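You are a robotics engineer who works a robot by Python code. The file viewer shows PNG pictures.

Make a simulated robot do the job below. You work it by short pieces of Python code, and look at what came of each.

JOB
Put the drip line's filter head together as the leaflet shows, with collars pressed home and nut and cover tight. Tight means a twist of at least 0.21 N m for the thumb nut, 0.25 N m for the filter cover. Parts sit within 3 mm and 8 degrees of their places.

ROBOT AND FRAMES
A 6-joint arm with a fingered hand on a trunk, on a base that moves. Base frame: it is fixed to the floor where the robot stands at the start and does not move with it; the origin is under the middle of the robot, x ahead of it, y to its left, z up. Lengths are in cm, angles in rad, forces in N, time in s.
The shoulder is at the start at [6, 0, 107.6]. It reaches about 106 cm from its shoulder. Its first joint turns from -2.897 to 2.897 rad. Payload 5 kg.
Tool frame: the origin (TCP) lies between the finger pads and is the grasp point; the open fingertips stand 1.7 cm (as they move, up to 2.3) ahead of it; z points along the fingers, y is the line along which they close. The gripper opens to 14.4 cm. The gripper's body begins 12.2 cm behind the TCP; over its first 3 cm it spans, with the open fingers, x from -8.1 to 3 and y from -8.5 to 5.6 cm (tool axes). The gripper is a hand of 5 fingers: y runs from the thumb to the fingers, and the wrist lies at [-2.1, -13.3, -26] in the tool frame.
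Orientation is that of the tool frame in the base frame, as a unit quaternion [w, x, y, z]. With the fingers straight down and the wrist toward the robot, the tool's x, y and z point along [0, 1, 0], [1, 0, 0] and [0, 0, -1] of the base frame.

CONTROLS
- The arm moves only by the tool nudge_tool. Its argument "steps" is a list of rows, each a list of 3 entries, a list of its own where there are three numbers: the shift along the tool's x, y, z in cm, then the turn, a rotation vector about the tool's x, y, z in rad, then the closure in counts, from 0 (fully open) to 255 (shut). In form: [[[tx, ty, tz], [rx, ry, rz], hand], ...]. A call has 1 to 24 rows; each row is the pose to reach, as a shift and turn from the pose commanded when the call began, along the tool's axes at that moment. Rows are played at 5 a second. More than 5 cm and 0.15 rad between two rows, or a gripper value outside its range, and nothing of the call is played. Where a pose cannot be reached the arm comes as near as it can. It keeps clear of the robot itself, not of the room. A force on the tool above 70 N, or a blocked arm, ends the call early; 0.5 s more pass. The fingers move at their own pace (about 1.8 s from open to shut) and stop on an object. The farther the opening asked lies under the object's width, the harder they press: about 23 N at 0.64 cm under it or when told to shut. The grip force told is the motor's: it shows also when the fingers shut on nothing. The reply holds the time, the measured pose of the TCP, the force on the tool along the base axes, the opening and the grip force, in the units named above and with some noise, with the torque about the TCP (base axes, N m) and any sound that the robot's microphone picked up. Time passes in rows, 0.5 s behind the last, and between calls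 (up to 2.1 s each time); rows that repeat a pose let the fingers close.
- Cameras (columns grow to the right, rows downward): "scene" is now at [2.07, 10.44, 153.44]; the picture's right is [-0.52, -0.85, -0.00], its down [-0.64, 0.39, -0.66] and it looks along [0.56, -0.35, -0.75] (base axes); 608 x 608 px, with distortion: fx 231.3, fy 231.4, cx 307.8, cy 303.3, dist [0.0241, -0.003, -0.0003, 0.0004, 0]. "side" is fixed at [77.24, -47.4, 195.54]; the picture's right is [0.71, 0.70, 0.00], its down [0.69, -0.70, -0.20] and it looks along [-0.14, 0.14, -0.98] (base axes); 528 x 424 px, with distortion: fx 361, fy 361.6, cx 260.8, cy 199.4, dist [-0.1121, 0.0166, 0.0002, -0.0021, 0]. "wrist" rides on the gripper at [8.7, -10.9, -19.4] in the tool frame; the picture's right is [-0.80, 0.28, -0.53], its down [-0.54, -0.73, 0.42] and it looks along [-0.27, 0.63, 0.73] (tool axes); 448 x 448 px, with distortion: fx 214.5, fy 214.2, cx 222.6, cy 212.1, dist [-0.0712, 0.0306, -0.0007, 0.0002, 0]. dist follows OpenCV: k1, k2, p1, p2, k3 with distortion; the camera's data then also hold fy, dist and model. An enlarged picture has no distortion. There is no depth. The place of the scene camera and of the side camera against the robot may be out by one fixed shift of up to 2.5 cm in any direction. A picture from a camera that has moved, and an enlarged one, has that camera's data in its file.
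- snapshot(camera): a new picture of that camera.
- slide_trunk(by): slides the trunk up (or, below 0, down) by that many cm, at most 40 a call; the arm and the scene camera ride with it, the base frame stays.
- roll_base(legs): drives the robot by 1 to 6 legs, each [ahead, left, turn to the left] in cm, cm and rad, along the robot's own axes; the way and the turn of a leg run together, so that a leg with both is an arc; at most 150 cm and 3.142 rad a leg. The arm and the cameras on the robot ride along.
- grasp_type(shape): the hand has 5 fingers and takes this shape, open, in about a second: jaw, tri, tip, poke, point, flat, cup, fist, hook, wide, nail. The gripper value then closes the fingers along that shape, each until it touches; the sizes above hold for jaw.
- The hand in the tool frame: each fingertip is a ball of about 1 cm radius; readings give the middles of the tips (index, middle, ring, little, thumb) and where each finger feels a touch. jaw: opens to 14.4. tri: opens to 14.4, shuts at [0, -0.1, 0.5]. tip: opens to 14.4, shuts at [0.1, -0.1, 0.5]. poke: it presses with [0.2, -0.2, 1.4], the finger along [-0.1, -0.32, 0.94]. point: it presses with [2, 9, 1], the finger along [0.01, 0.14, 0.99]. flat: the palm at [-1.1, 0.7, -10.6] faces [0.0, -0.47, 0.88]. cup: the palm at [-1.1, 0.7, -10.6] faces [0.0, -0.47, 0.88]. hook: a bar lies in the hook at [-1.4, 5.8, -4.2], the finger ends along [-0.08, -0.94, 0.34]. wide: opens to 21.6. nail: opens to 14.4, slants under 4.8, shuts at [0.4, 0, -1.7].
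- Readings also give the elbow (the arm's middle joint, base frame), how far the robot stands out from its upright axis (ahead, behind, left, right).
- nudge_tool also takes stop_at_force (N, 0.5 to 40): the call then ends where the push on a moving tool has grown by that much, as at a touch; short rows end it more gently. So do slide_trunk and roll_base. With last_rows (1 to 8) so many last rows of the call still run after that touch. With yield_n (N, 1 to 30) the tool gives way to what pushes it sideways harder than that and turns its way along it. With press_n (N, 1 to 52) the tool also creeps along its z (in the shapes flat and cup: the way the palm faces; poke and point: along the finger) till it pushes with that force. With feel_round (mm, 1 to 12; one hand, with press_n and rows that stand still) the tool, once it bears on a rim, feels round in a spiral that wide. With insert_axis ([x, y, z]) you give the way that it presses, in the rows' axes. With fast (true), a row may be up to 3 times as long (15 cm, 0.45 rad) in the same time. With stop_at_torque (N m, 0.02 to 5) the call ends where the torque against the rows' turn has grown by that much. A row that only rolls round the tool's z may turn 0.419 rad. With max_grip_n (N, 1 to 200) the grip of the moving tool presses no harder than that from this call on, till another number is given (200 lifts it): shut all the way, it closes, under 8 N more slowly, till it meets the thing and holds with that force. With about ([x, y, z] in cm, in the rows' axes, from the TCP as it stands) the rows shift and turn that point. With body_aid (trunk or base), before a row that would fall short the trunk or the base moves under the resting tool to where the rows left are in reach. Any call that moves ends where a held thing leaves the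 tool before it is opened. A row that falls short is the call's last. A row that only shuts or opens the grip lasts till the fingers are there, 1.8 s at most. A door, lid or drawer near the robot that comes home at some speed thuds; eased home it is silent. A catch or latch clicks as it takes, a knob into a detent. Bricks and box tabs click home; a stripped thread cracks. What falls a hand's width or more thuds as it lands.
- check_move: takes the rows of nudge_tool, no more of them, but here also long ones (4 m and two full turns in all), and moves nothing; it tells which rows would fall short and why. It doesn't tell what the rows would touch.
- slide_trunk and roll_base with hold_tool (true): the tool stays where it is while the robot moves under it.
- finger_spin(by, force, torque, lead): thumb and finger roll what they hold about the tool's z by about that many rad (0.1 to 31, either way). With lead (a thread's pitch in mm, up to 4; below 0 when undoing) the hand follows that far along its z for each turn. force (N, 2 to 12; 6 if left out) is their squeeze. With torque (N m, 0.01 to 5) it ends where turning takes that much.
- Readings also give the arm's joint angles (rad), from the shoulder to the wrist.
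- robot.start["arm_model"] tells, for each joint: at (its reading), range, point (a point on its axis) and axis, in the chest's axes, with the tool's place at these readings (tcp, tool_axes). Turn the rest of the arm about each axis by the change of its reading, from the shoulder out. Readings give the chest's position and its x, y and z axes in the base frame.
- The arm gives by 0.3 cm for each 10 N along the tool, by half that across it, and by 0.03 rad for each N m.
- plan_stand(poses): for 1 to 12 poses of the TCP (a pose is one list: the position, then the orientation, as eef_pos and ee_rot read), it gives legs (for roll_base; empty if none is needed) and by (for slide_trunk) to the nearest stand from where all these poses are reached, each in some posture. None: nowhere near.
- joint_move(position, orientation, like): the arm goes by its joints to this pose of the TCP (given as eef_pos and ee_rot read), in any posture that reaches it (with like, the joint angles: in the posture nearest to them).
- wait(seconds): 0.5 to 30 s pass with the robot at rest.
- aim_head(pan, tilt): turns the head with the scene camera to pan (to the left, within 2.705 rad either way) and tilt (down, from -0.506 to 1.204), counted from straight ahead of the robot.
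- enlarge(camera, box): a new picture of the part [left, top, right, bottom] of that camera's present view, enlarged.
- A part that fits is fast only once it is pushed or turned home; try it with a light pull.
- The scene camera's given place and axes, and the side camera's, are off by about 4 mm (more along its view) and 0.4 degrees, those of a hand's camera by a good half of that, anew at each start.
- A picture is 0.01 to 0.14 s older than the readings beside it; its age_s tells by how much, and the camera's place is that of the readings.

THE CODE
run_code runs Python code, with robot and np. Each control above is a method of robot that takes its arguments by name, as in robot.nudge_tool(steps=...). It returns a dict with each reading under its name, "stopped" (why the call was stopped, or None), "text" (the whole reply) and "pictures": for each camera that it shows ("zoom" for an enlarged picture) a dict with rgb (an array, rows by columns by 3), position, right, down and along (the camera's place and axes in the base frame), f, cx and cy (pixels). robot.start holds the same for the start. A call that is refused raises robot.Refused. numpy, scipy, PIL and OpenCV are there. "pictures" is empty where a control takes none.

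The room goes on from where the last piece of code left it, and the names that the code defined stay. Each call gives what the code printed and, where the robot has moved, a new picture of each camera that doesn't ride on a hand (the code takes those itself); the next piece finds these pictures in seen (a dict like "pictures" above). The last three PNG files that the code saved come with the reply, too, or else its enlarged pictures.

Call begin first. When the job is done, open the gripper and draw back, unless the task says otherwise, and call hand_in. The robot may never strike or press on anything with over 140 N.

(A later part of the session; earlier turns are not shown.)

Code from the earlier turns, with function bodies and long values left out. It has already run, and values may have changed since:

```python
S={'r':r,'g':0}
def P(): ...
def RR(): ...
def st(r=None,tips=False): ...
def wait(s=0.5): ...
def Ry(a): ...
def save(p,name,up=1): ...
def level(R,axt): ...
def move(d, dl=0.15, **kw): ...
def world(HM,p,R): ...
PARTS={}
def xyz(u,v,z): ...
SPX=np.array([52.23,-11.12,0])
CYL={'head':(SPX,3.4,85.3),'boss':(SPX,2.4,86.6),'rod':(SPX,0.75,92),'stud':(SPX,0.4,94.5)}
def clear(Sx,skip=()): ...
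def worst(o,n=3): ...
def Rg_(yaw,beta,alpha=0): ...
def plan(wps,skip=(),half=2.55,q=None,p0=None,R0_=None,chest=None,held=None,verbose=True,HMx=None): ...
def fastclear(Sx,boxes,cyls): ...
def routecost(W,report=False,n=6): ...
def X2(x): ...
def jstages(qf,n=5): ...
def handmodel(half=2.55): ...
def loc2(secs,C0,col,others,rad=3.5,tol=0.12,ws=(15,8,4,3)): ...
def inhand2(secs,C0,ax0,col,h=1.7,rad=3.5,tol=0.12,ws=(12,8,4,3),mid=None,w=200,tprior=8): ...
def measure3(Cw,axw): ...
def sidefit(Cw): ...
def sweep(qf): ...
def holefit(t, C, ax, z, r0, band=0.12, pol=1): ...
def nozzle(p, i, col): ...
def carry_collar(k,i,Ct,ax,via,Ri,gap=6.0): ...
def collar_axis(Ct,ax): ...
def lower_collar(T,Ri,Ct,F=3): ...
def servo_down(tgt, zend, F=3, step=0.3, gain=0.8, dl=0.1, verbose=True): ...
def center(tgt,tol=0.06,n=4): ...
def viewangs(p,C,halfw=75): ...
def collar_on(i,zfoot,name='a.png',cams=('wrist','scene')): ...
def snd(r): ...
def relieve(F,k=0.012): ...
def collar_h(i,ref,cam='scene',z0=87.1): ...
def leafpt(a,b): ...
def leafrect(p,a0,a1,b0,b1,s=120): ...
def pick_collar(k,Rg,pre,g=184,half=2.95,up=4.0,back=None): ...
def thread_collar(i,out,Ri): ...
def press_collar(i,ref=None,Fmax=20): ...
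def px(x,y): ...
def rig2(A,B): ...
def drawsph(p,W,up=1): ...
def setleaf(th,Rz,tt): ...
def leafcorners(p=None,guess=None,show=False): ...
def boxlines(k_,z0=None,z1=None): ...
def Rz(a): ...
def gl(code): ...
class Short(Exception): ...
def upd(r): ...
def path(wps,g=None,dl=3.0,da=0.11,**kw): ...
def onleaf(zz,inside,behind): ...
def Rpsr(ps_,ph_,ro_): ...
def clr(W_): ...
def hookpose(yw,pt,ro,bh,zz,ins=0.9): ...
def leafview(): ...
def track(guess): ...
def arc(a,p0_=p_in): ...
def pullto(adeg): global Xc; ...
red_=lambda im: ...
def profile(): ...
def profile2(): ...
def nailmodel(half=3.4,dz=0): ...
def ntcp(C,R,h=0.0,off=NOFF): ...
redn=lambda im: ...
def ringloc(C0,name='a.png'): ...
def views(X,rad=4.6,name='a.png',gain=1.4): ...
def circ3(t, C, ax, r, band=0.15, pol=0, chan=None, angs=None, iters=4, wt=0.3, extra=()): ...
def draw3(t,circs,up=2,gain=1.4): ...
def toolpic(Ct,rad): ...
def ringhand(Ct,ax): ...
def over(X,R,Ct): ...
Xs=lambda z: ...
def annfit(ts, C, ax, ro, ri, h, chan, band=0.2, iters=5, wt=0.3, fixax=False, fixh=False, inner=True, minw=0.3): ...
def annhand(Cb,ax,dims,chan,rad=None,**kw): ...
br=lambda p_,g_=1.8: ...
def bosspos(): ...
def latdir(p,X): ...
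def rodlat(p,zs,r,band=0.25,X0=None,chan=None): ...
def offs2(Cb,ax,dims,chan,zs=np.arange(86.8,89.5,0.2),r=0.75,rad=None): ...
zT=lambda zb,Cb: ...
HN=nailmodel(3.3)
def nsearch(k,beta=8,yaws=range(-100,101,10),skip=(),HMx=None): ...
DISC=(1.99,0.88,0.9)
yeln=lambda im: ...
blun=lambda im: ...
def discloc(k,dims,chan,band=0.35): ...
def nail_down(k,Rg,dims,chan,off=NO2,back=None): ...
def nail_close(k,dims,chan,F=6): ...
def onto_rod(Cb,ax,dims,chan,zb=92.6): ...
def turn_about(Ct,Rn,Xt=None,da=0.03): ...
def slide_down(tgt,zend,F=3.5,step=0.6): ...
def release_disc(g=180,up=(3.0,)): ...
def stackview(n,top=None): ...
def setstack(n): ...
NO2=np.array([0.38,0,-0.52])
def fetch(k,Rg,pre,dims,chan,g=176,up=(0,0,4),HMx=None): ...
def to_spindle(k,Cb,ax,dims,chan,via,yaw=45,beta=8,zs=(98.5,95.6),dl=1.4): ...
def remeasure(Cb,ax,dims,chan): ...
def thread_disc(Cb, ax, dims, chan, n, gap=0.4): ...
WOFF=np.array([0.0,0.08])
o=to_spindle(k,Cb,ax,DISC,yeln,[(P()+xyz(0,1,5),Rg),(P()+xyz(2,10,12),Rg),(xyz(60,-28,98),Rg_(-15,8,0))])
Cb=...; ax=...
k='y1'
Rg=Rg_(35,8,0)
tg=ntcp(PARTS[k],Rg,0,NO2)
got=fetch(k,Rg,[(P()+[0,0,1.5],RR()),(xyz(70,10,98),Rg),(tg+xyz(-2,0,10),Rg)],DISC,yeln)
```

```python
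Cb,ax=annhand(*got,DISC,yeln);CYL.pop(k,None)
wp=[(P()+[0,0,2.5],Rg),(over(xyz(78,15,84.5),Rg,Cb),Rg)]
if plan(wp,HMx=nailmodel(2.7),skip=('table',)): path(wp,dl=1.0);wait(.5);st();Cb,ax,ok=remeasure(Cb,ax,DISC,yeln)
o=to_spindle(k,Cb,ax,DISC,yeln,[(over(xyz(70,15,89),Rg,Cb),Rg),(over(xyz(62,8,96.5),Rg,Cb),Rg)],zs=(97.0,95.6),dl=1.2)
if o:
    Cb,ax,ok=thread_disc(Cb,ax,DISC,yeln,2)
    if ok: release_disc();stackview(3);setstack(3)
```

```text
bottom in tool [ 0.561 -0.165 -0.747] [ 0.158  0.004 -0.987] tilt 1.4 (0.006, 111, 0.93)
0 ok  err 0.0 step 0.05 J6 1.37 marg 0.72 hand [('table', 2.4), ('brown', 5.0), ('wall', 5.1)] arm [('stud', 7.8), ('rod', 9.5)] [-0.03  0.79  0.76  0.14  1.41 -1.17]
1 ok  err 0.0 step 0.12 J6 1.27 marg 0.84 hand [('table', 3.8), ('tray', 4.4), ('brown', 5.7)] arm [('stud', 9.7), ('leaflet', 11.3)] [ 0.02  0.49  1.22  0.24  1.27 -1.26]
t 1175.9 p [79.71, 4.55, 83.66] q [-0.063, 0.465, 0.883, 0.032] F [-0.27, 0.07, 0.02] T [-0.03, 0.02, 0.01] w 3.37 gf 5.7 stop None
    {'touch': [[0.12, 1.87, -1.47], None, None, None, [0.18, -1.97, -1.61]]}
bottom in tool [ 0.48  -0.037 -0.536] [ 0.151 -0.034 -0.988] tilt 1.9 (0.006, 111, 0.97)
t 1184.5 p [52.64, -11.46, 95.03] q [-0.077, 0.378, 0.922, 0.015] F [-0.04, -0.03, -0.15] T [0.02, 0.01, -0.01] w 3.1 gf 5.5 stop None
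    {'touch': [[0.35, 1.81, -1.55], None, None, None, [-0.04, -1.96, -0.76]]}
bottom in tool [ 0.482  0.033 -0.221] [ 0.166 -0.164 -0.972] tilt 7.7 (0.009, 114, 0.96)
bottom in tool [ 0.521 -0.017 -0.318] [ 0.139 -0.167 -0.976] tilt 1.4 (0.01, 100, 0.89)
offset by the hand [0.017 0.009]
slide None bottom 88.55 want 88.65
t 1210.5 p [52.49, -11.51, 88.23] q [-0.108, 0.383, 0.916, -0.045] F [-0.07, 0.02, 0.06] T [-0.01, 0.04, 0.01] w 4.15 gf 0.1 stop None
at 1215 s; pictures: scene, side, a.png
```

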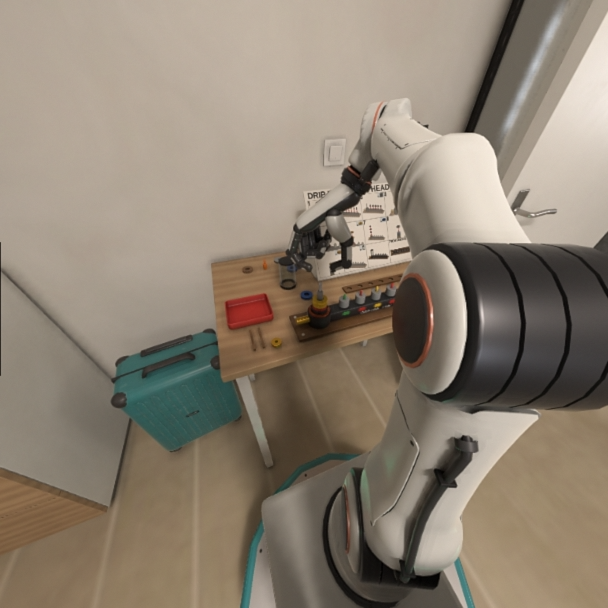

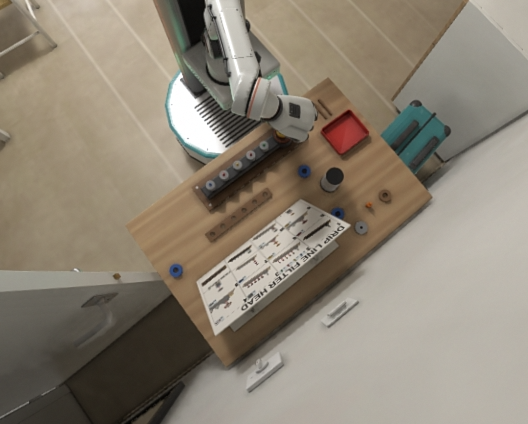

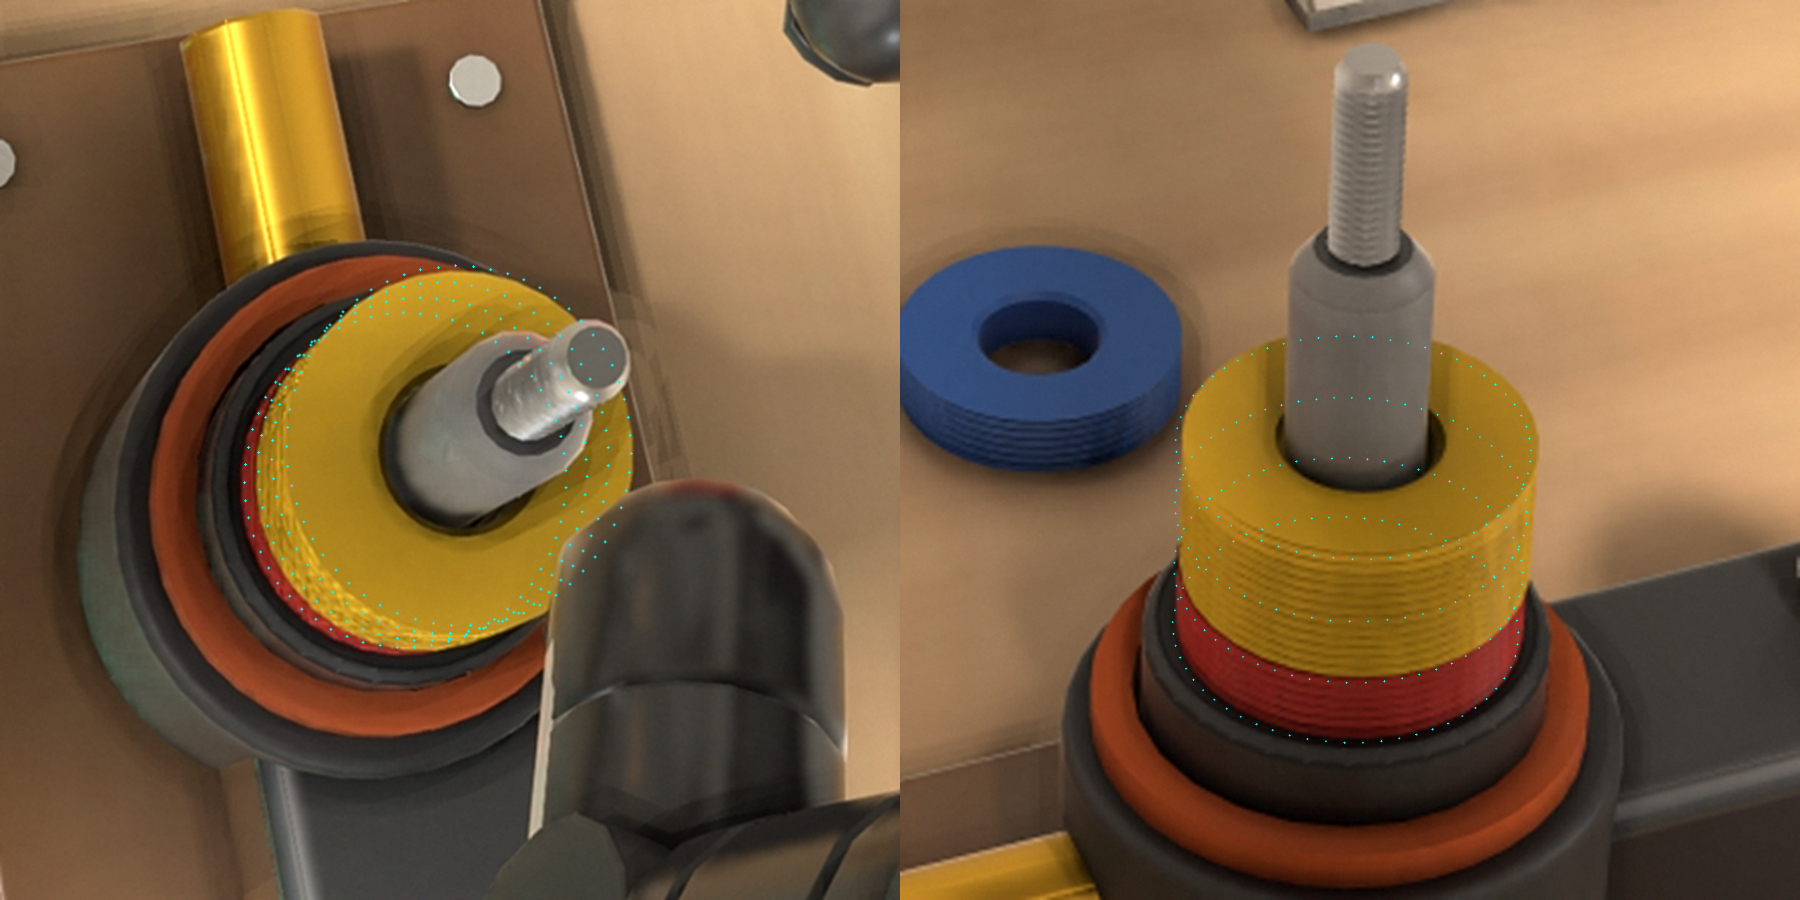

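```python
k='b3';Rg=Rg_(-88,8,0);tg=ntcp(PARTS[k],Rg,0,NO2)
got=fetch(k,Rg,[(P()+[0,0,2],RR()),(xyz(58,-28,100),Rg_(-15,8,0)),(tg+xyz(-3,9,14),Rg),(tg+xyz(0,2,8),Rg)],DISC,blun)
```

```text
0 ok  err 0.0 step 0.07 J6 2.10 marg 0.76 hand [('stud', 5.3), ('rod', 7.5), ('stack', 10.0)] arm [('table', 24.6), ('stud', 26.1)] [ 0.41  0.05  1.39 -0.21  2.1  -1.92]
1 ok  err 0.0 step 0.07 J6 1.50 marg 0.80 hand [('stud', 5.3), ('rod', 7.5), ('stack', 10.1)] arm [('table', 24.6), ('stud', 26.6)] [ 0.81  0.1   1.35  0.07  1.5  -1.12]
2 ok  err 0.0 step 0.11 J6 1.12 marg 1.07 hand [('d4n', 9.6), ('latch', 10.1), ('k4', 10.7)] arm [('table', 22.7), ('d4n', 23.6)] [ 0.71  0.41  1.1  -0.69  1.25  0.48]
3 ok  err 0.0 step 0.06 J6 1.20 marg 0.85 hand [('latch', 4.9), ('door', 5.0), ('table', 8.0)] arm [('door', 17.5), ('d4n', 17.7)] [ 0.77  0.65  0.88 -0.65  1.2   0.45]
4 ok  err 0.0 step 0.03 J6 1.11 marg 0.86 hand [('door', 3.5), ('table', 4.0), ('latch', 4.6)] arm [('d4n', 14.8), ('door', 15.5)] [ 0.79  0.7   0.91 -0.63  1.11  0.48]
5 ok  err 0.0 step 0.05 J6 1.02 marg 0.92 hand [('table', 0.6), ('door', 3.5), ('rack', 6.0)] arm [('d4n', 12.3), ('k4', 13.6)] [ 0.79  0.7   0.99 -0.62  1.02  0.54]
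min clearance 0.6
loc [ 58.644 -65.207  80.02 ] (0.005, 72, 1.0)
loc [ 58.676 -65.157  80.02 ] (0.005, 70, 1.0)
down: z-tg -0.05 [0.35, 1.11, 2.35] [[0.03, 2.59, -0.64], None, None, None, None] [ 0.035 -0.164]
t 1233.3 p [58.38, -65.37, 79.4] q [-0.002, 0.997, 0.019, 0.072] F [-0.18, -0.41, 0.96] T [0.04, -0.01, 0.02] w 3.47 gf 6.0 stop None
    {'touch': [[0.19, 1.84, -1.51], None, None, None, [0.37, -1.98, -1.49]]}
    tips [[0.43, 2.71, -1.56], [-1.29, -0.39, -8.27], [-3.63, -0.68, -9.26], [-5.33, -0.74, -10.01], [0.33, -2.96, -1.78]] J [0.789, 0.702, 0.0, 1.0, -0.607, 1.0, 0.546]
bottom in tool [ 0.428 -0.053 -0.64 ] [ 0.137  0.003 -0.991] tilt 0.4 (0.004, 63, 0.98)
t 1235.4 p [58.29, -65.32, 80.37] q [-0.002, 0.997, 0.019, 0.072] F [-0.07, -0.01, 0.05] T [-0.02, -0.01, 0.02] w 3.51 gf 5.5 stop None
    {'touch': [[0.18, 1.92, -1.5], None, None, None, [0.46, -2.03, -1.5]]}
bottom in tool [ 0.403 -0.027 -0.559] [ 0.148 -0.011 -0.989] tilt 0.6 (0.005, 65, 0.97)
at 1235 s; pictures: scene, side, a.png
```

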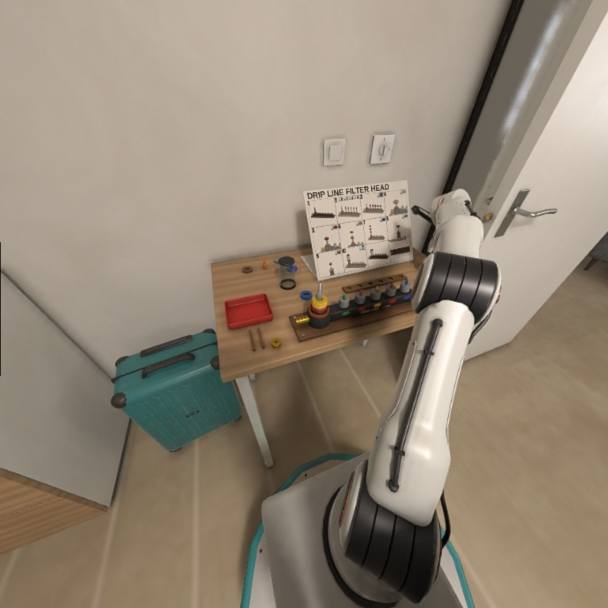

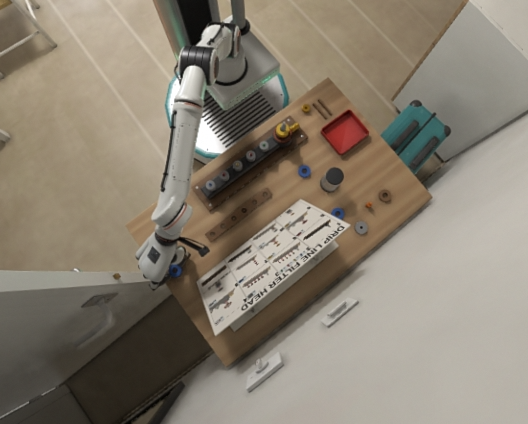

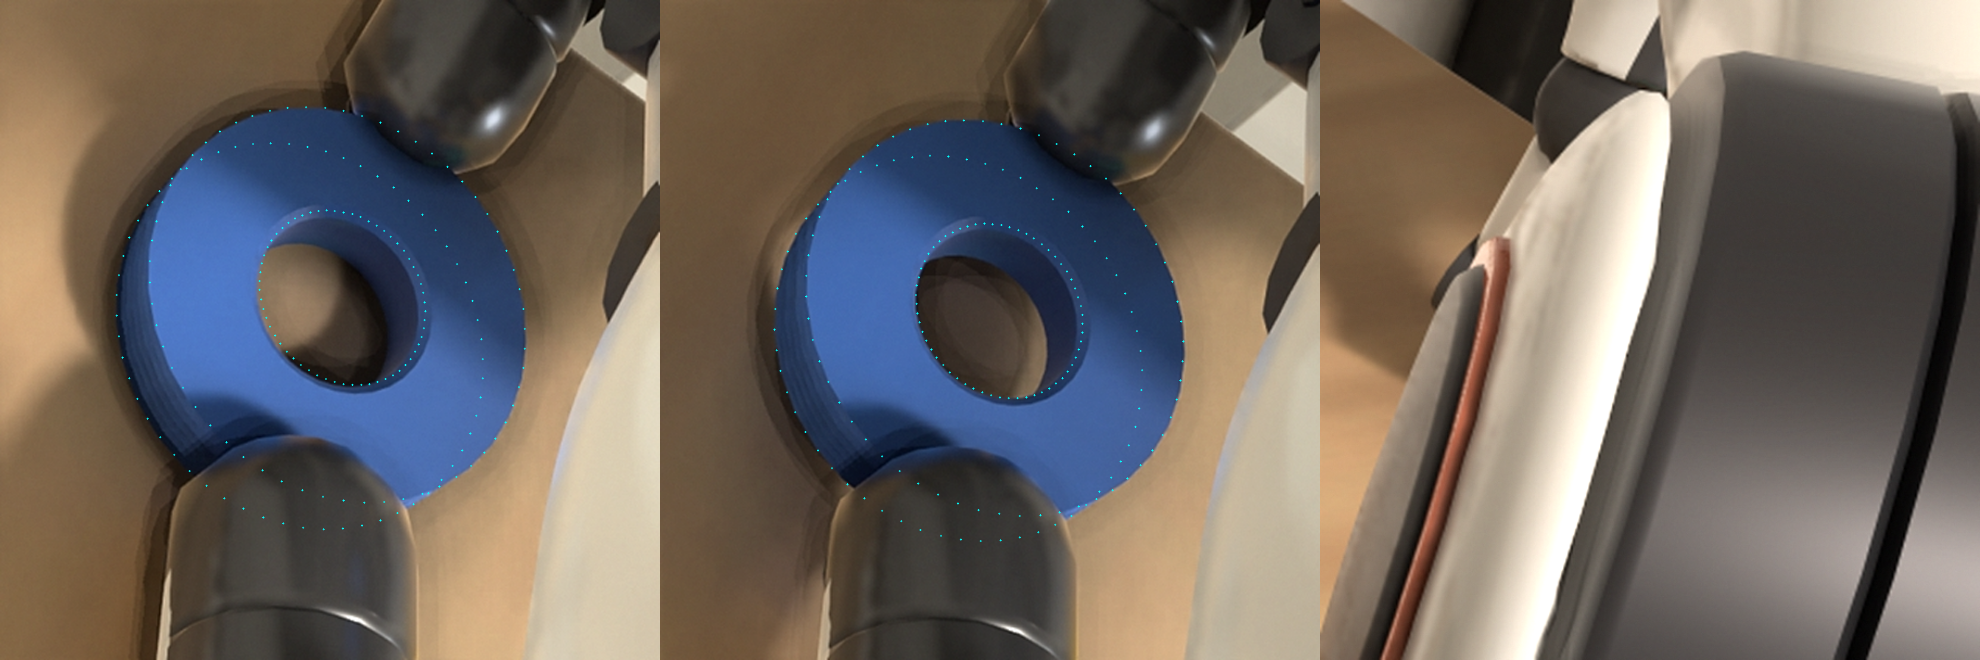

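```python
Cb,ax=annhand(*got,DISC,blun);CYL.pop(k,None)
o=to_spindle(k,Cb,ax,DISC,blun,[(P()+xyz(0,0.5,3),Rg),(P()+xyz(-2,9,8),Rg),(xyz(62,-38,94),Rg_(-60,8,0)),(xyz(60,-22,97),Rg_(-5,8,0))],zs=(97.2,95.6),dl=1.2)
if o:
    Cb,ax,ok=thread_disc(Cb,ax,DISC,blun,3)
    if ok: release_disc();stackview(4);setstack(4)
```

```text
bottom in tool [ 0.386 -0.005 -0.534] [ 0.146 -0.021 -0.989] tilt 1.2 (0.01, 111, 0.91)
t 1249.7 p [52.77, -11.26, 95.14] q [-0.073, 0.384, 0.92, 0.018] F [-0.18, 0.01, -0.1] T [-0.01, 0.02, 0.0] w 3.14 gf 6.2 stop None
    {'touch': [[0.17, 1.68, -1.35], None, None, None, [-0.09, -2.0, -0.77]]}
bottom in tool [ 0.366  0.055 -0.08 ] [ 0.162 -0.175 -0.971] tilt 8.8 (0.006, 114, 0.94)
bottom in tool [ 0.401 -0.04  -0.107] [ 0.142 -0.171 -0.975] tilt 1.1 (0.005, 106, 0.94)
offset by the hand [-0.114 -0.149]
slide None bottom 89.35 want 89.55000000000001
t 1274.2 p [52.38, -11.38, 89.19] q [-0.107, 0.388, 0.914, -0.047] F [-0.07, 0.1, -0.17] T [0.02, -0.04, 0.0] w 4.23 gf 0.0 stop None
at 1278 s; pictures: scene, side, a.png
```

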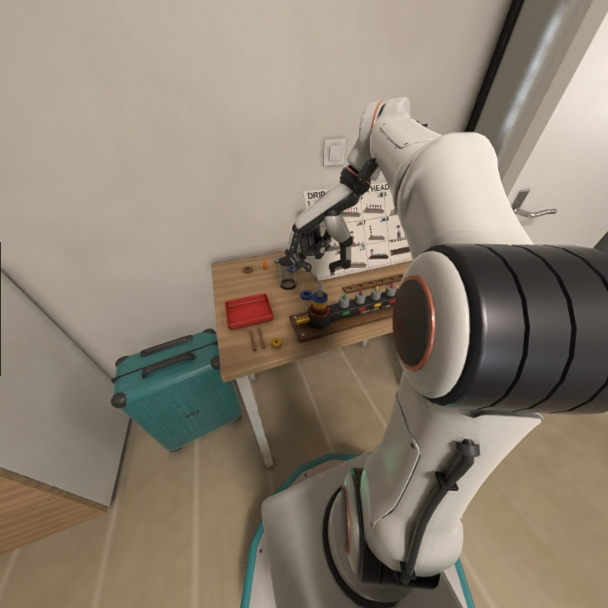

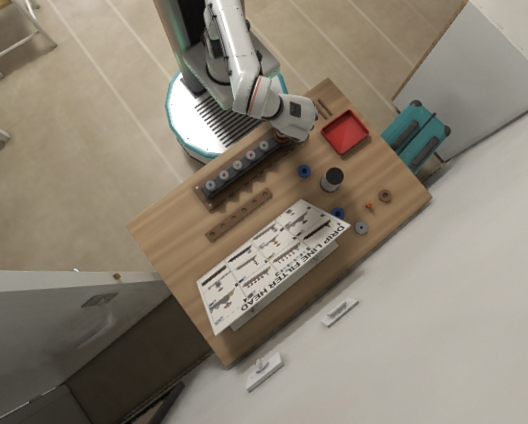

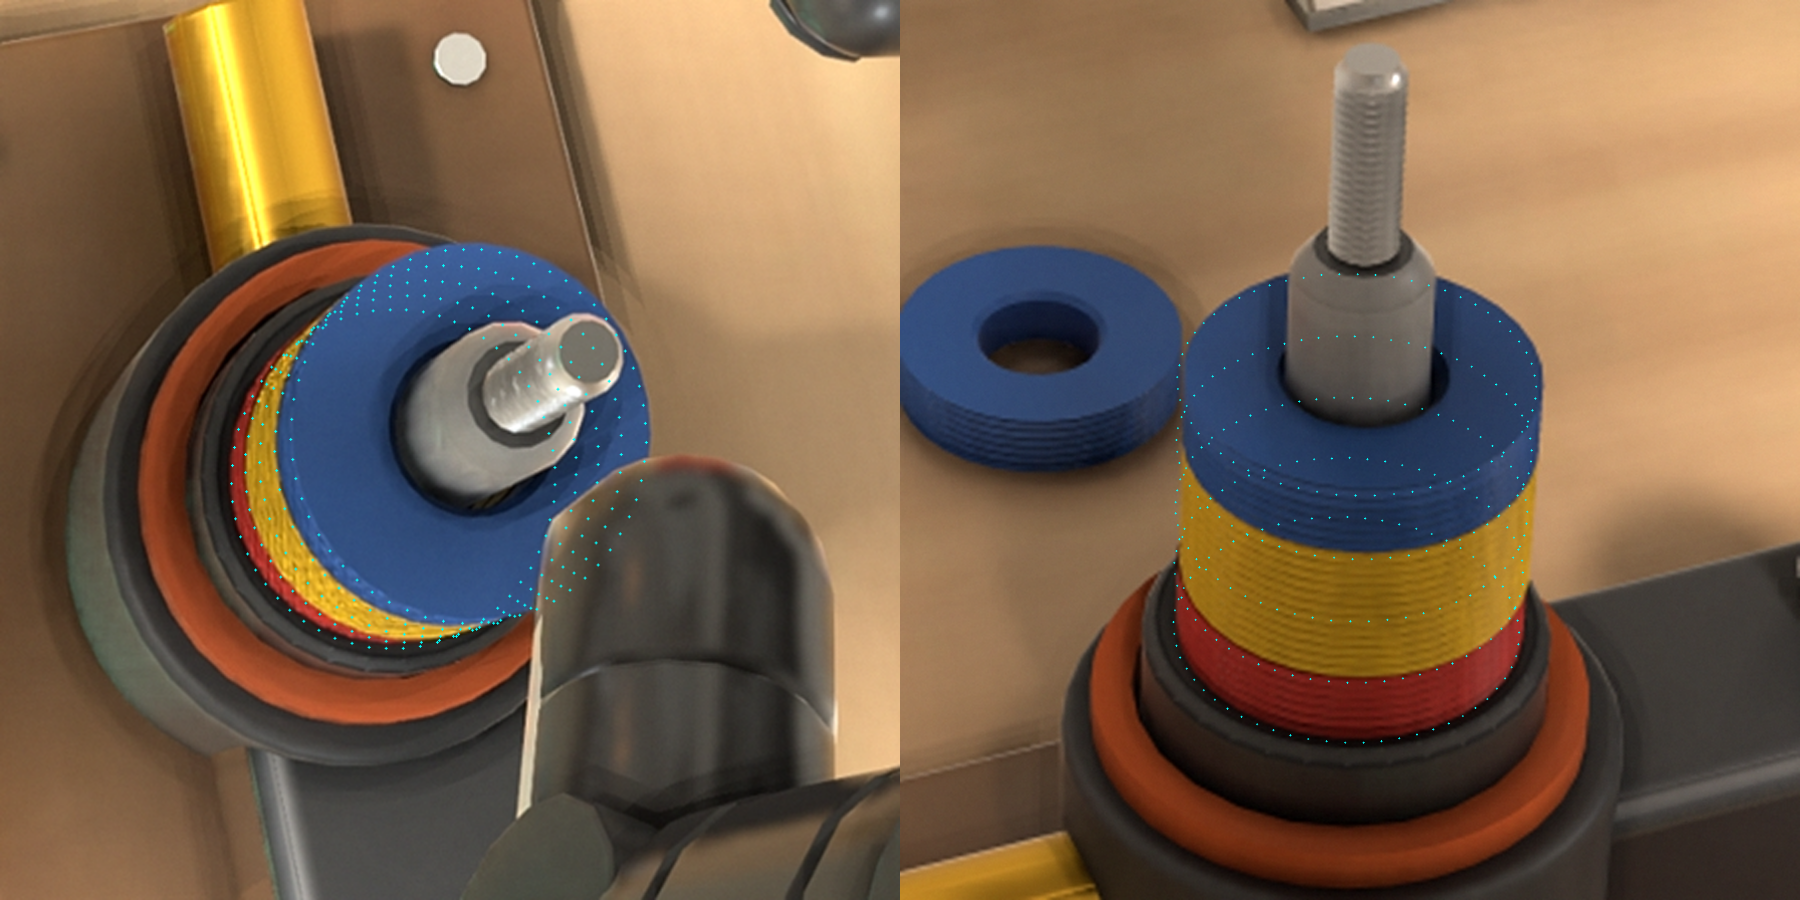

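```python
def nsearch2(k,HMx,betas,yaws,skip=(),ups=(0,2,4,7,10),top=10,alphas=(0,)):
    HMx=np.vstack([HMx,[[-2.1,-13.3,-26,6.8]]]);res=[]
    for b in betas:
      for a in alphas:
        for y in yaws:
            R=Rg_(y,b,a);t=ntcp(PARTS[k],R,0,NO2);W_=world(HMx,t,R);o=clear(W_,skip=(k,'table')+tuple(skip));m0=min(o.values())
            if m0<-0.3: continue
            res.append((round(m0,1),y,b,a,worst(o)))
    res.sort(key=lambda r:-r[0]);return res
HN2=nailmodel(3.15)
for k in ('b1','b2','plate'):
    res=nsearch2(k,HN2,range(-24,13,6),range(-180,180,6),skip=('b1',) if k=='b2' else ('b1','b2') if k=='plate' else ())
    print(k)
    for r in res[:12]: print('  ',r)
```

```text
b1
   (np.float64(3.1), -84, 0, 0, [('stack', 3.1), ('plateB', 3.1), ('head', 3.3)])
   (np.float64(3.1), -78, 0, 0, [('stack', 3.1), ('rod', 3.3), ('plateB', 3.5)])
   (np.float64(3.1), -72, 0, 0, [('stack', 3.1), ('leaflet', 3.1), ('rod', 3.3)])
   (np.float64(2.9), -90, 0, 0, [('plateB', 2.9), ('head', 2.9), ('cover', 3.0)])
   (np.float64(2.8), -78, -6, 0, [('cover', 2.8), ('leaflet', 3.3), ('foot', 3.7)])
   (np.float64(2.8), -66, 0, 0, [('leaflet', 2.8), ('foot', 3.1), ('stack', 3.3)])
   (np.float64(2.7), -84, -6, 0, [('cover', 2.7), ('leaflet', 3.8), ('head', 3.9)])
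   (np.float64(2.7), -72, -6, 0, [('cover', 2.7), ('leaflet', 2.9), ('foot', 3.3)])
   (np.float64(2.5), -66, -6, 0, [('cover', 2.5), ('leaflet', 2.6), ('foot', 3.0)])
   (np.float64(2.5), -96, 0, 0, [('cover', 2.5), ('head', 2.7), ('plateB', 2.7)])
   (np.float64(2.5), -60, 0, 0, [('leaflet', 2.5), ('foot', 2.9), ('plateB', 3.2)])
   (np.float64(2.3), -60, -6, 0, [('cover', 2.3), ('leaflet', 2.3), ('foot', 2.8)])
b2
   (np.float64(1.4), -54, -24, 0, [('foot', 1.4), ('cover', 1.4), ('leaflet', 2.8)])
   (np.float64(1.2), -54, -18, 0, [('cover', 1.2), ('foot', 1.3), ('leaflet', 1.8)])
   (np.float64(1.0), -60, -24, 0, [('foot', 1.0), ('cover', 2.0), ('leaflet', 2.6)])
   (np.float64(1.0), -60, -18, 0, [('foot', 1.0), ('leaflet', 1.5), ('cover', 1.8)])
   (np.float64(0.8), -48, -24, 0, [('cover', 0.8), ('foot', 1.8), ('leaflet', 3.1)])
   (np.float64(0.8), -54, -12, 0, [('leaflet', 0.8), ('cover', 1.1), ('foot', 1.2)])
   (np.float64(0.7), -66, -24, 0, [('foot', 0.7), ('leaflet', 2.3), ('cover', 2.7)])
   (np.float64(0.7), -66, -18, 0, [('foot', 0.7), ('leaflet', 1.4), ('cover', 2.5)])
   (np.float64(0.7), -48, -18, 0, [('cover', 0.7), ('foot', 1.7), ('leaflet', 2.0)])
   (np.float64(0.6), 30, -18, 0, [('cover', 0.6), ('leaflet', 0.6), ('plate', 1.1)])
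   (np.float64(0.6), -48, -12, 0, [('cover', 0.6), ('leaflet', 0.8), ('foot', 1.6)])
   (np.float64(0.5), -72, -24, 0, [('foot', 0.5), ('leaflet', 2.1), ('orange', 2.6)])
plate
   (np.float64(2.3), 24, -24, 0, [('wall', 2.3), ('orange', 3.8), ('cover', 4.3)])
   (np.float64(2.1), 30, -24, 0, [('wall', 2.1), ('cover', 3.5), ('orange', 4.0)])
   (np.float64(2.0), 36, -24, 0, [('wall', 2.0), ('cover', 3.1), ('leaflet', 3.3)])
   (np.float64(1.9), 18, -24, 0, [('wall', 1.9), ('orange', 3.3), ('cover', 5.3)])
   (np.float64(1.9), 42, -24, 0, [('wall', 1.9), ('leaflet', 2.1), ('cover', 3.1)])
   (np.float64(1.9), 24, -18, 0, [('wall', 1.9), ('leaflet', 3.7), ('orange', 4.5)])
   (np.float64(1.7), 18, -18, 0, [('wall', 1.7), ('orange', 4.0), ('leaflet', 4.8)])
   (np.float64(1.7), 30, -18, 0, [('wall', 1.7), ('leaflet', 2.5), ('foot', 4.4)])
   (np.float64(1.7), -42, 12, 0, [('orange', 1.7), ('foot', 1.7), ('wall', 1.9)])
   (np.float64(1.5), 18, -12, 0, [('wall', 1.5), ('leaflet', 2.6), ('orange', 4.7)])
   (np.float64(1.5), 24, -12, 0, [('leaflet', 1.5), ('wall', 1.6), ('foot', 4.8)])
   (np.float64(1.5), -36, 12, 0, [('wall', 1.5), ('foot', 1.7), ('orange', 2.4)])
at 1278 s; pictures: none, as the robot has not moved
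```

```python
k='b1';Rg=Rg_(-78,0,0);NO2=np.array([0.28,0,-0.58]);tg=ntcp(PARTS[k],Rg,0,NO2)
got=fetch(k,Rg,[(P()+[0,0,3],RR()),(xyz(62,-5,101),Rg_(-20,4,0)),(tg+xyz(0,0,19),Rg),(tg+xyz(0,0,10),Rg)],DISC,blun,g=178)
```

```text
0 ok  err 0.0 step 0.05 J6 2.07 marg 0.74 hand [('stud', 5.0), ('rod', 7.1), ('stack', 8.6)] arm [('table', 24.7), ('stud', 25.8)] [ 0.4   0.05  1.36 -0.23  2.13 -1.9 ]
1 ok  err 0.0 step 0.12 J6 1.25 marg 0.81 hand [('stud', 6.6), ('rod', 8.7), ('stack', 10.3)] arm [('table', 24.7), ('stud', 25.9)] [ 0.23 -0.17  1.6  -0.27  1.25 -0.35]
2 ok  err 0.0 step 0.13 J6 1.24 marg 0.96 hand [('stud', 8.1), ('rod', 10.4), ('cover', 11.0)] arm [('table', 24.2), ('stud', 24.3)] [-0.08  0.13  1.34 -1.19  1.81  0.74]
3 ok  err 0.0 step 0.06 J6 1.57 marg 0.98 hand [('cover', 5.4), ('stud', 6.7), ('rod', 7.1)] arm [('stud', 17.5), ('rod', 19.5)] [-0.08  0.1   1.59 -1.11  1.57  0.97]
4 ok  err 0.0 step 0.05 J6 1.43 marg 0.85 hand [('table', 4.0), ('stud', 4.3), ('cover', 4.4)] arm [('stud', 12.5), ('rod', 14.3)] [-0.08  0.12  1.72 -1.08  1.43  1.12]
5 ok  err 0.0 step 0.04 J6 1.35 marg 0.79 hand [('table', 0.6), ('stack', 3.5), ('rod', 3.5)] arm [('stud', 10.0), ('rod', 11.6)] [-0.08  0.14  1.78 -1.07  1.35  1.2 ]
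min clearance 0.6
loc [ 65.156 -13.904  80.02 ] (0.005, 78, 0.97)
loc [ 65.178 -13.793  80.02 ] (0.01, 73, 1.0)
down: z-tg -0.03 [-0.26, 0.51, 1.43] [[0.73, 2.72, -0.48], None, None, None, None] [-0.135 -0.028]
t 1296.3 p [64.77, -13.89, 79.41] q [0.001, 0.995, 0.104, 0.001] F [-0.25, -0.28, 0.93] T [0.0, 0.03, 0.0] w 3.43 gf 5.5 stop None
    {'touch': [[0.28, 1.89, -1.42], None, None, None, [0.44, -2.0, -1.41]]}
    tips [[0.29, 2.72, -1.62], [-1.27, -0.34, -8.51], [-3.63, -0.57, -9.33], [-5.2, -0.75, -10.04], [0.27, -2.79, -1.78]] J [-0.082, 0.143, 0.0, 1.787, -1.077, 1.337, 1.222]
bottom in tool [ 0.475 -0.067 -0.572] [-0.014  0.008 -1.   ] tilt 1.0 (0.004, 66, 0.97)
t 1298.5 p [65.01, -13.79, 80.52] q [0.001, 0.995, 0.104, 0.001] F [-0.15, -0.04, 0.07] T [0.0, 0.01, 0.01] w 3.18 gf 5.9 stop None
    {'touch': [[0.27, 1.84, -1.47], None, None, None, [0.02, -2.02, -0.75]]}
bottom in tool [0.175 0.524 0.398] [-0.099  0.007 -0.995] tilt 5.8 (0.01, 68, 0.87)
at 1299 s; pictures: scene, side, a.png
```

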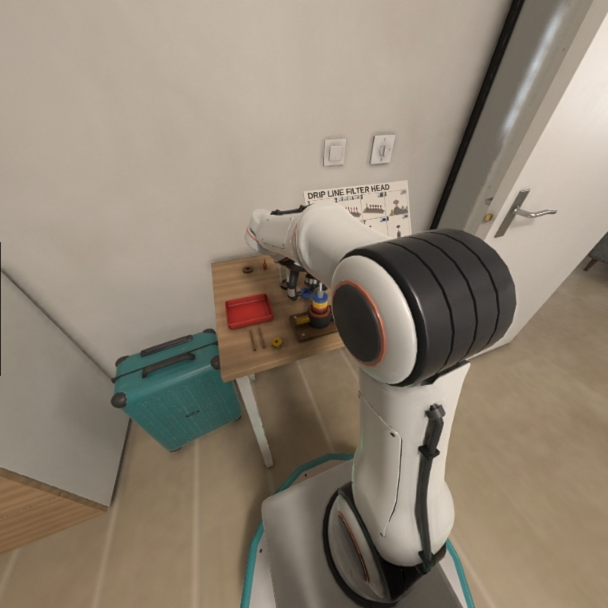

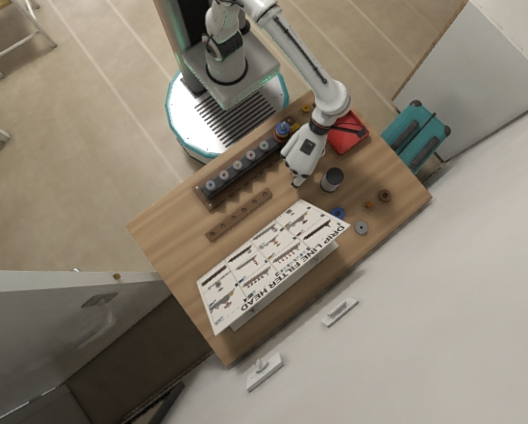

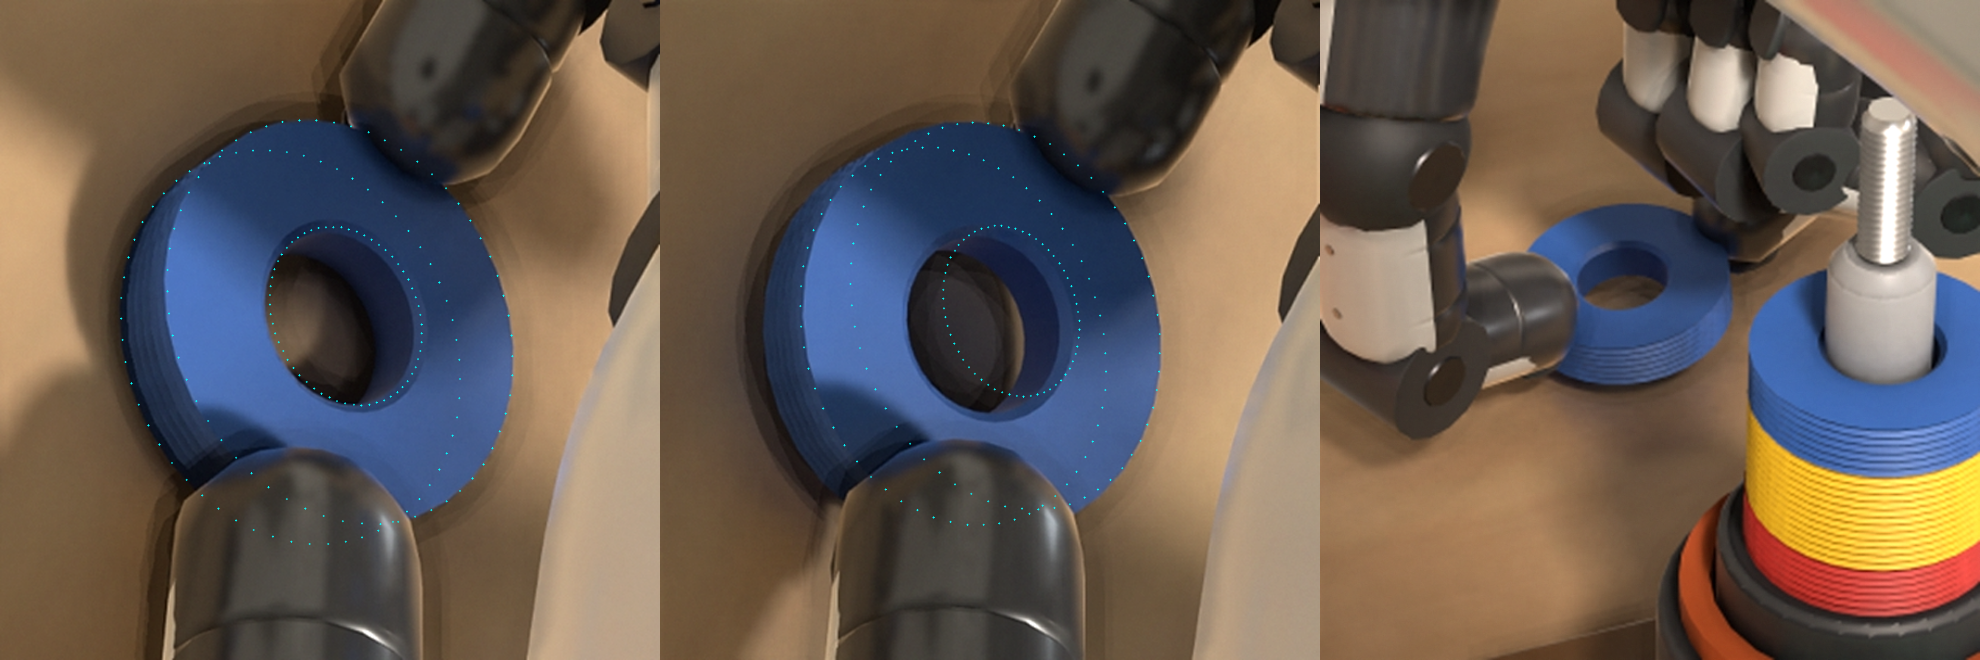

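```python
wait(.5);st(tips=True)
def remeasure(Cb,ax,dims,chan):
    t=toolpic(Cb+ax*dims[2]/2,dims[0]*1.7);best=None
    for C0_,a0_ in ((Cb,ax),(np.array([0.42,0,-0.2]),np.array([ax[0],-0.17,-0.98])),(np.array([0.42,-0.05,-0.55]),np.array([ax[0],0,-0.99]))):
        C1,a1,e=annfit(t,C0_,a0_,*dims,chan,band=0.3,iters=6);sc=e[1]*e[2]
        if best is None or sc>best[0]+2: best=(sc,C1,a1,e)
    _,Cb,ax,e=best;ro,ri,h=dims
    S['im']=draw3(t,[(Cb,ax,ro),(Cb+ax*h,ax,ro),(Cb+ax*h,ax,ri)]);S['e']=e
    print('bottom in tool',Cb,ax,'tilt %.1f'%np.degrees(np.arccos(min(1,(RR()@ax)[2]))),e);return Cb,ax,(e[1]>=50 and e[2]>=0.7)
Cb,ax,ok=remeasure(np.array([0.45,0,-0.25]),np.array([0,-0.15,-0.99]),DISC,blun);save(S['im'],'a.png')
```

```text
t 1299.0 p [65.01, -13.79, 80.52] q [0.001, 0.995, 0.104, 0.001] F [-0.11, -0.6, -0.31] T [0.01, 0.0, 0.0] w 3.18 gf 5.6 stop None
    {'touch': [[0.21, 1.82, -1.47], None, None, None, [0.05, -1.98, -0.76]]}
    tips [[0.28, 2.43, -1.62], [-1.27, -0.34, -8.51], [-3.63, -0.57, -9.33], [-5.2, -0.75, -10.04], [0.27, -2.79, -1.78]] J [-0.082, 0.138, 0.0, 1.768, -1.079, 1.361, 1.196]
bottom in tool [ 0.636 -0.072 -0.369] [-0.013 -0.12  -0.993] tilt 7.1 (0.006, 114, 0.88)
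at 1299 s; pictures: scene, side, a.png
```

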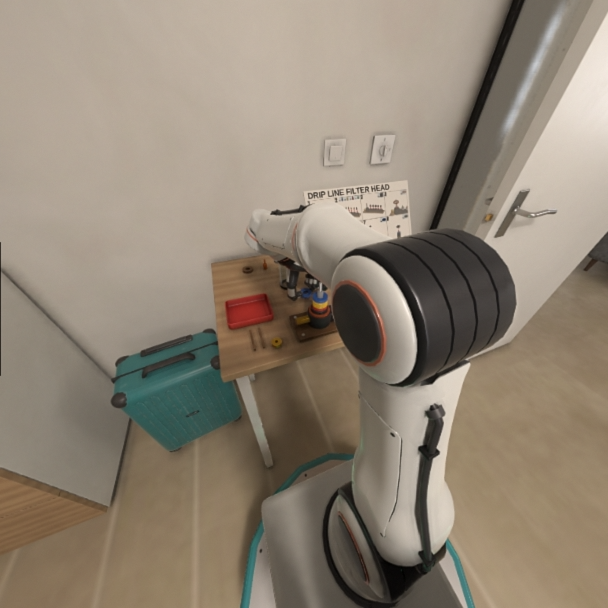

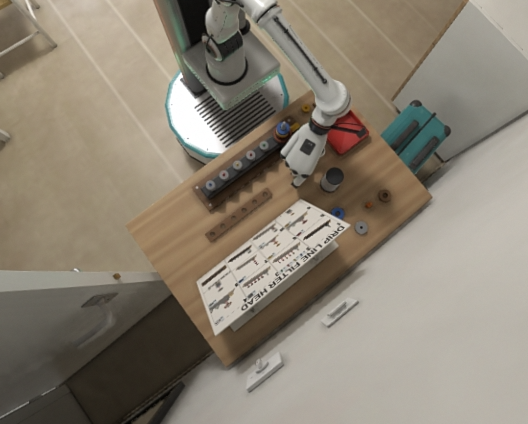

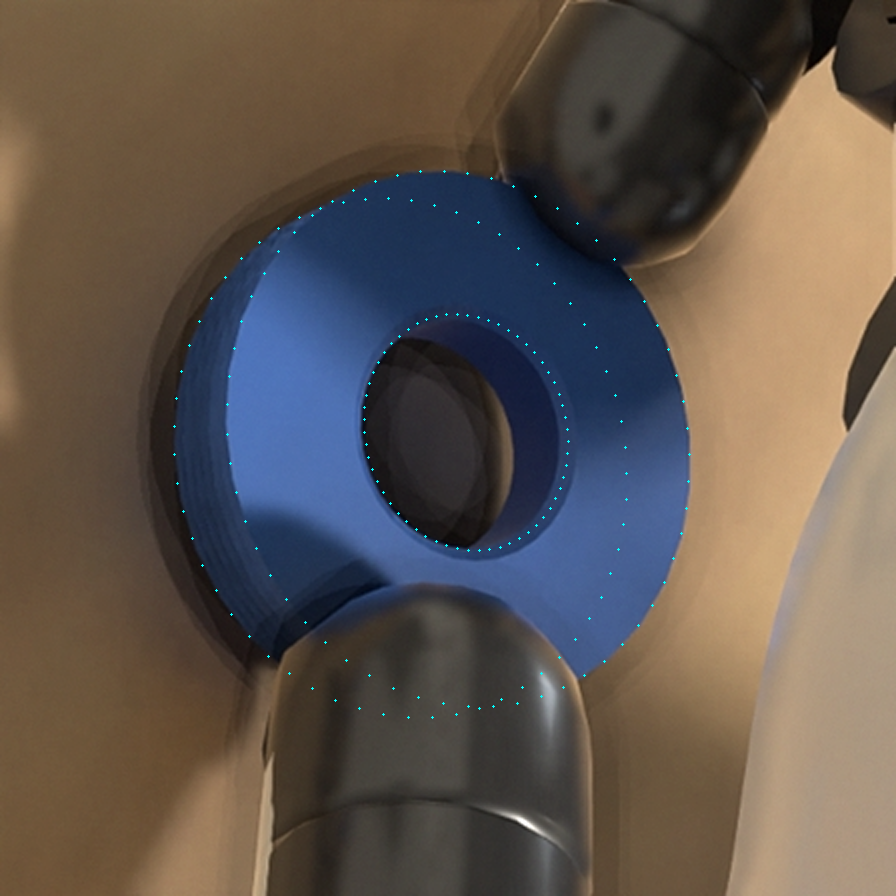

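```python
move([0,0,1.5],dl=0.5);wait(2);st();C1,a1,ok=remeasure(Cb,ax,DISC,blun)
move([0,0,-0.8],dl=0.4);move([0,0,0.8],dl=0.4);wait(2);st();C2,a2,ok=remeasure(C1,a1,DISC,blun);Cb,ax=C2,a2;save(S['im'],'a.png')
```

```text
t 1302.2 p [64.88, -13.77, 82.04] q [0.001, 0.995, 0.104, 0.001] F [0.1, 0.07, -0.01] T [0.01, -0.01, -0.02] w 3.18 gf 5.6 stop None
    {'touch': [[0.21, 1.82, -1.48], None, None, None, [0.03, -1.99, -0.59]]}
bottom in tool [ 0.528  0.072 -0.188] [ 0.03  -0.168 -0.985] tilt 9.9 (0.006, 113, 0.88)
t 1305.6 p [64.79, -13.81, 82.11] q [0.001, 0.995, 0.104, 0.001] F [0.17, 0.11, -0.02] T [-0.02, 0.04, -0.01] w 3.18 gf 5.6 stop None
    {'touch': [[0.2, 1.74, -1.48], None, None, None, [-0.01, -2.01, -0.68]]}
bottom in tool [ 0.52   0.083 -0.165] [ 0.031 -0.166 -0.986] tilt 9.8 (0.006, 112, 0.89)
at 1306 s; pictures: scene, side, a.png
```

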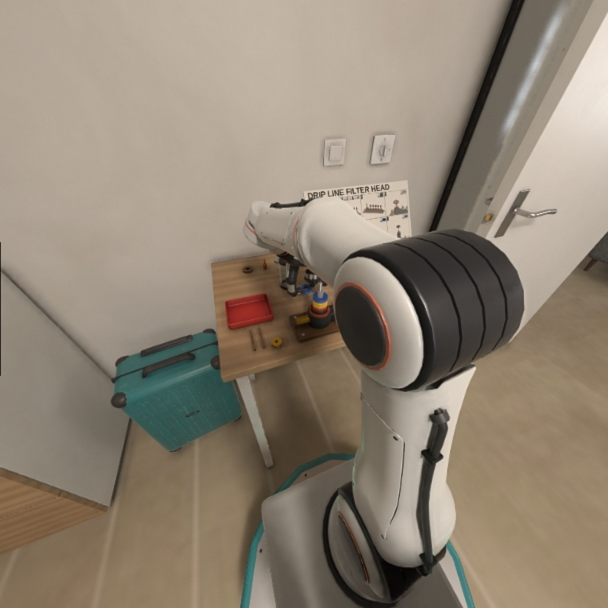

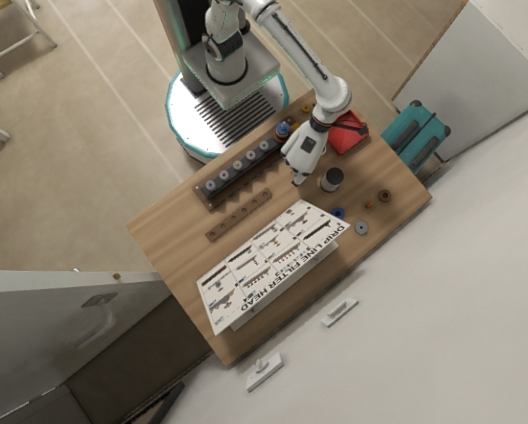

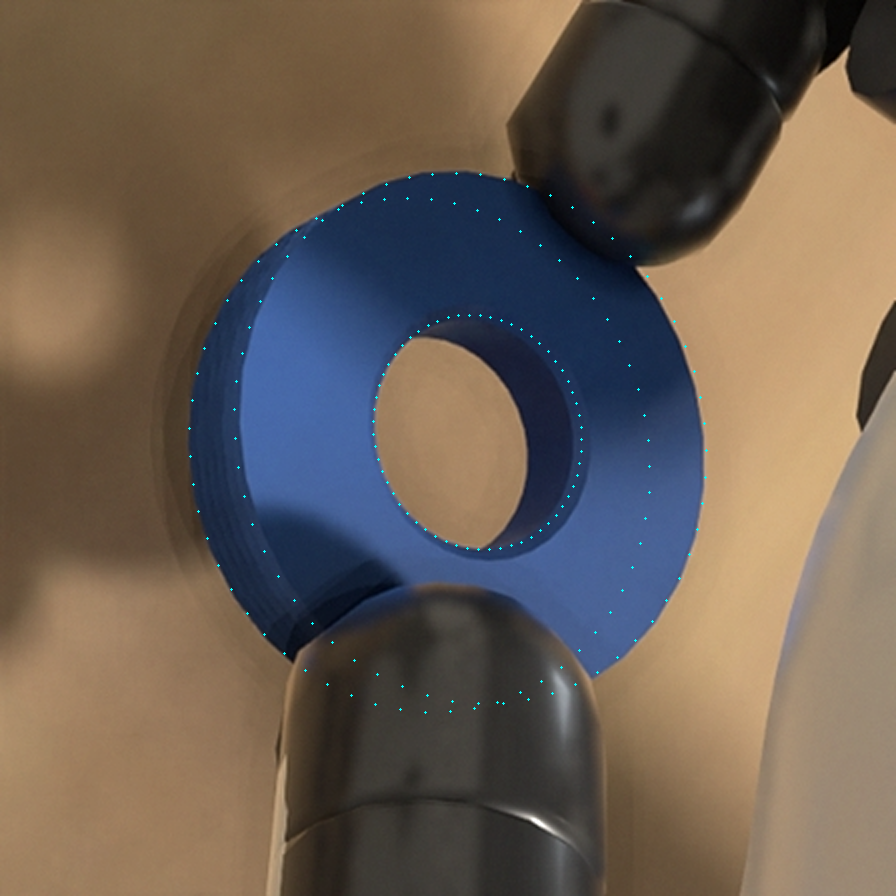

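```python
p_=P()
o=to_spindle('b1',Cb,ax,DISC,blun,[(np.r_[p_[:2],92],Rg),(np.r_[p_[:2],98],Rg),(xyz(61,-5,98),Rg_(-20,0,0))],beta=0,zs=(97.6,95.6),dl=1.2)
if o:
    Cb,ax,ok=thread_disc(Cb,ax,DISC,blun,4)
    if ok: release_disc();stackview(5);setstack(5)
```

```text
t 1318.4 p [52.6, -11.6, 95.56] q [-0.047, 0.381, 0.921, -0.071] F [-0.25, -0.03, -0.13] T [0.0, 0.01, 0.01] w 3.18 gf 6.2 stop None
    {'touch': [[0.16, 1.85, -1.5], None, None, None, [-0.07, -1.97, -0.68]]}
bottom in tool [ 0.499  0.092 -0.14 ] [ 0.034 -0.17  -0.985] tilt 0.2 (0.009, 106, 0.87)
bottom in tool [ 0.579 -0.022 -0.261] [ 0.021 -0.132 -0.991] tilt 2.1 (0.01, 104, 0.73)
offset by the hand [-0.087 -0.201]
slide None bottom 90.45 want 90.45
t 1338.7 p [52.61, -11.51, 90.17] q [-0.047, 0.382, 0.92, -0.072] F [0.43, -0.09, 0.01] T [0.0, -0.03, 0.0] w 4.13 gf 0.0 stop None
at 1343 s; pictures: scene, side, a.png
```

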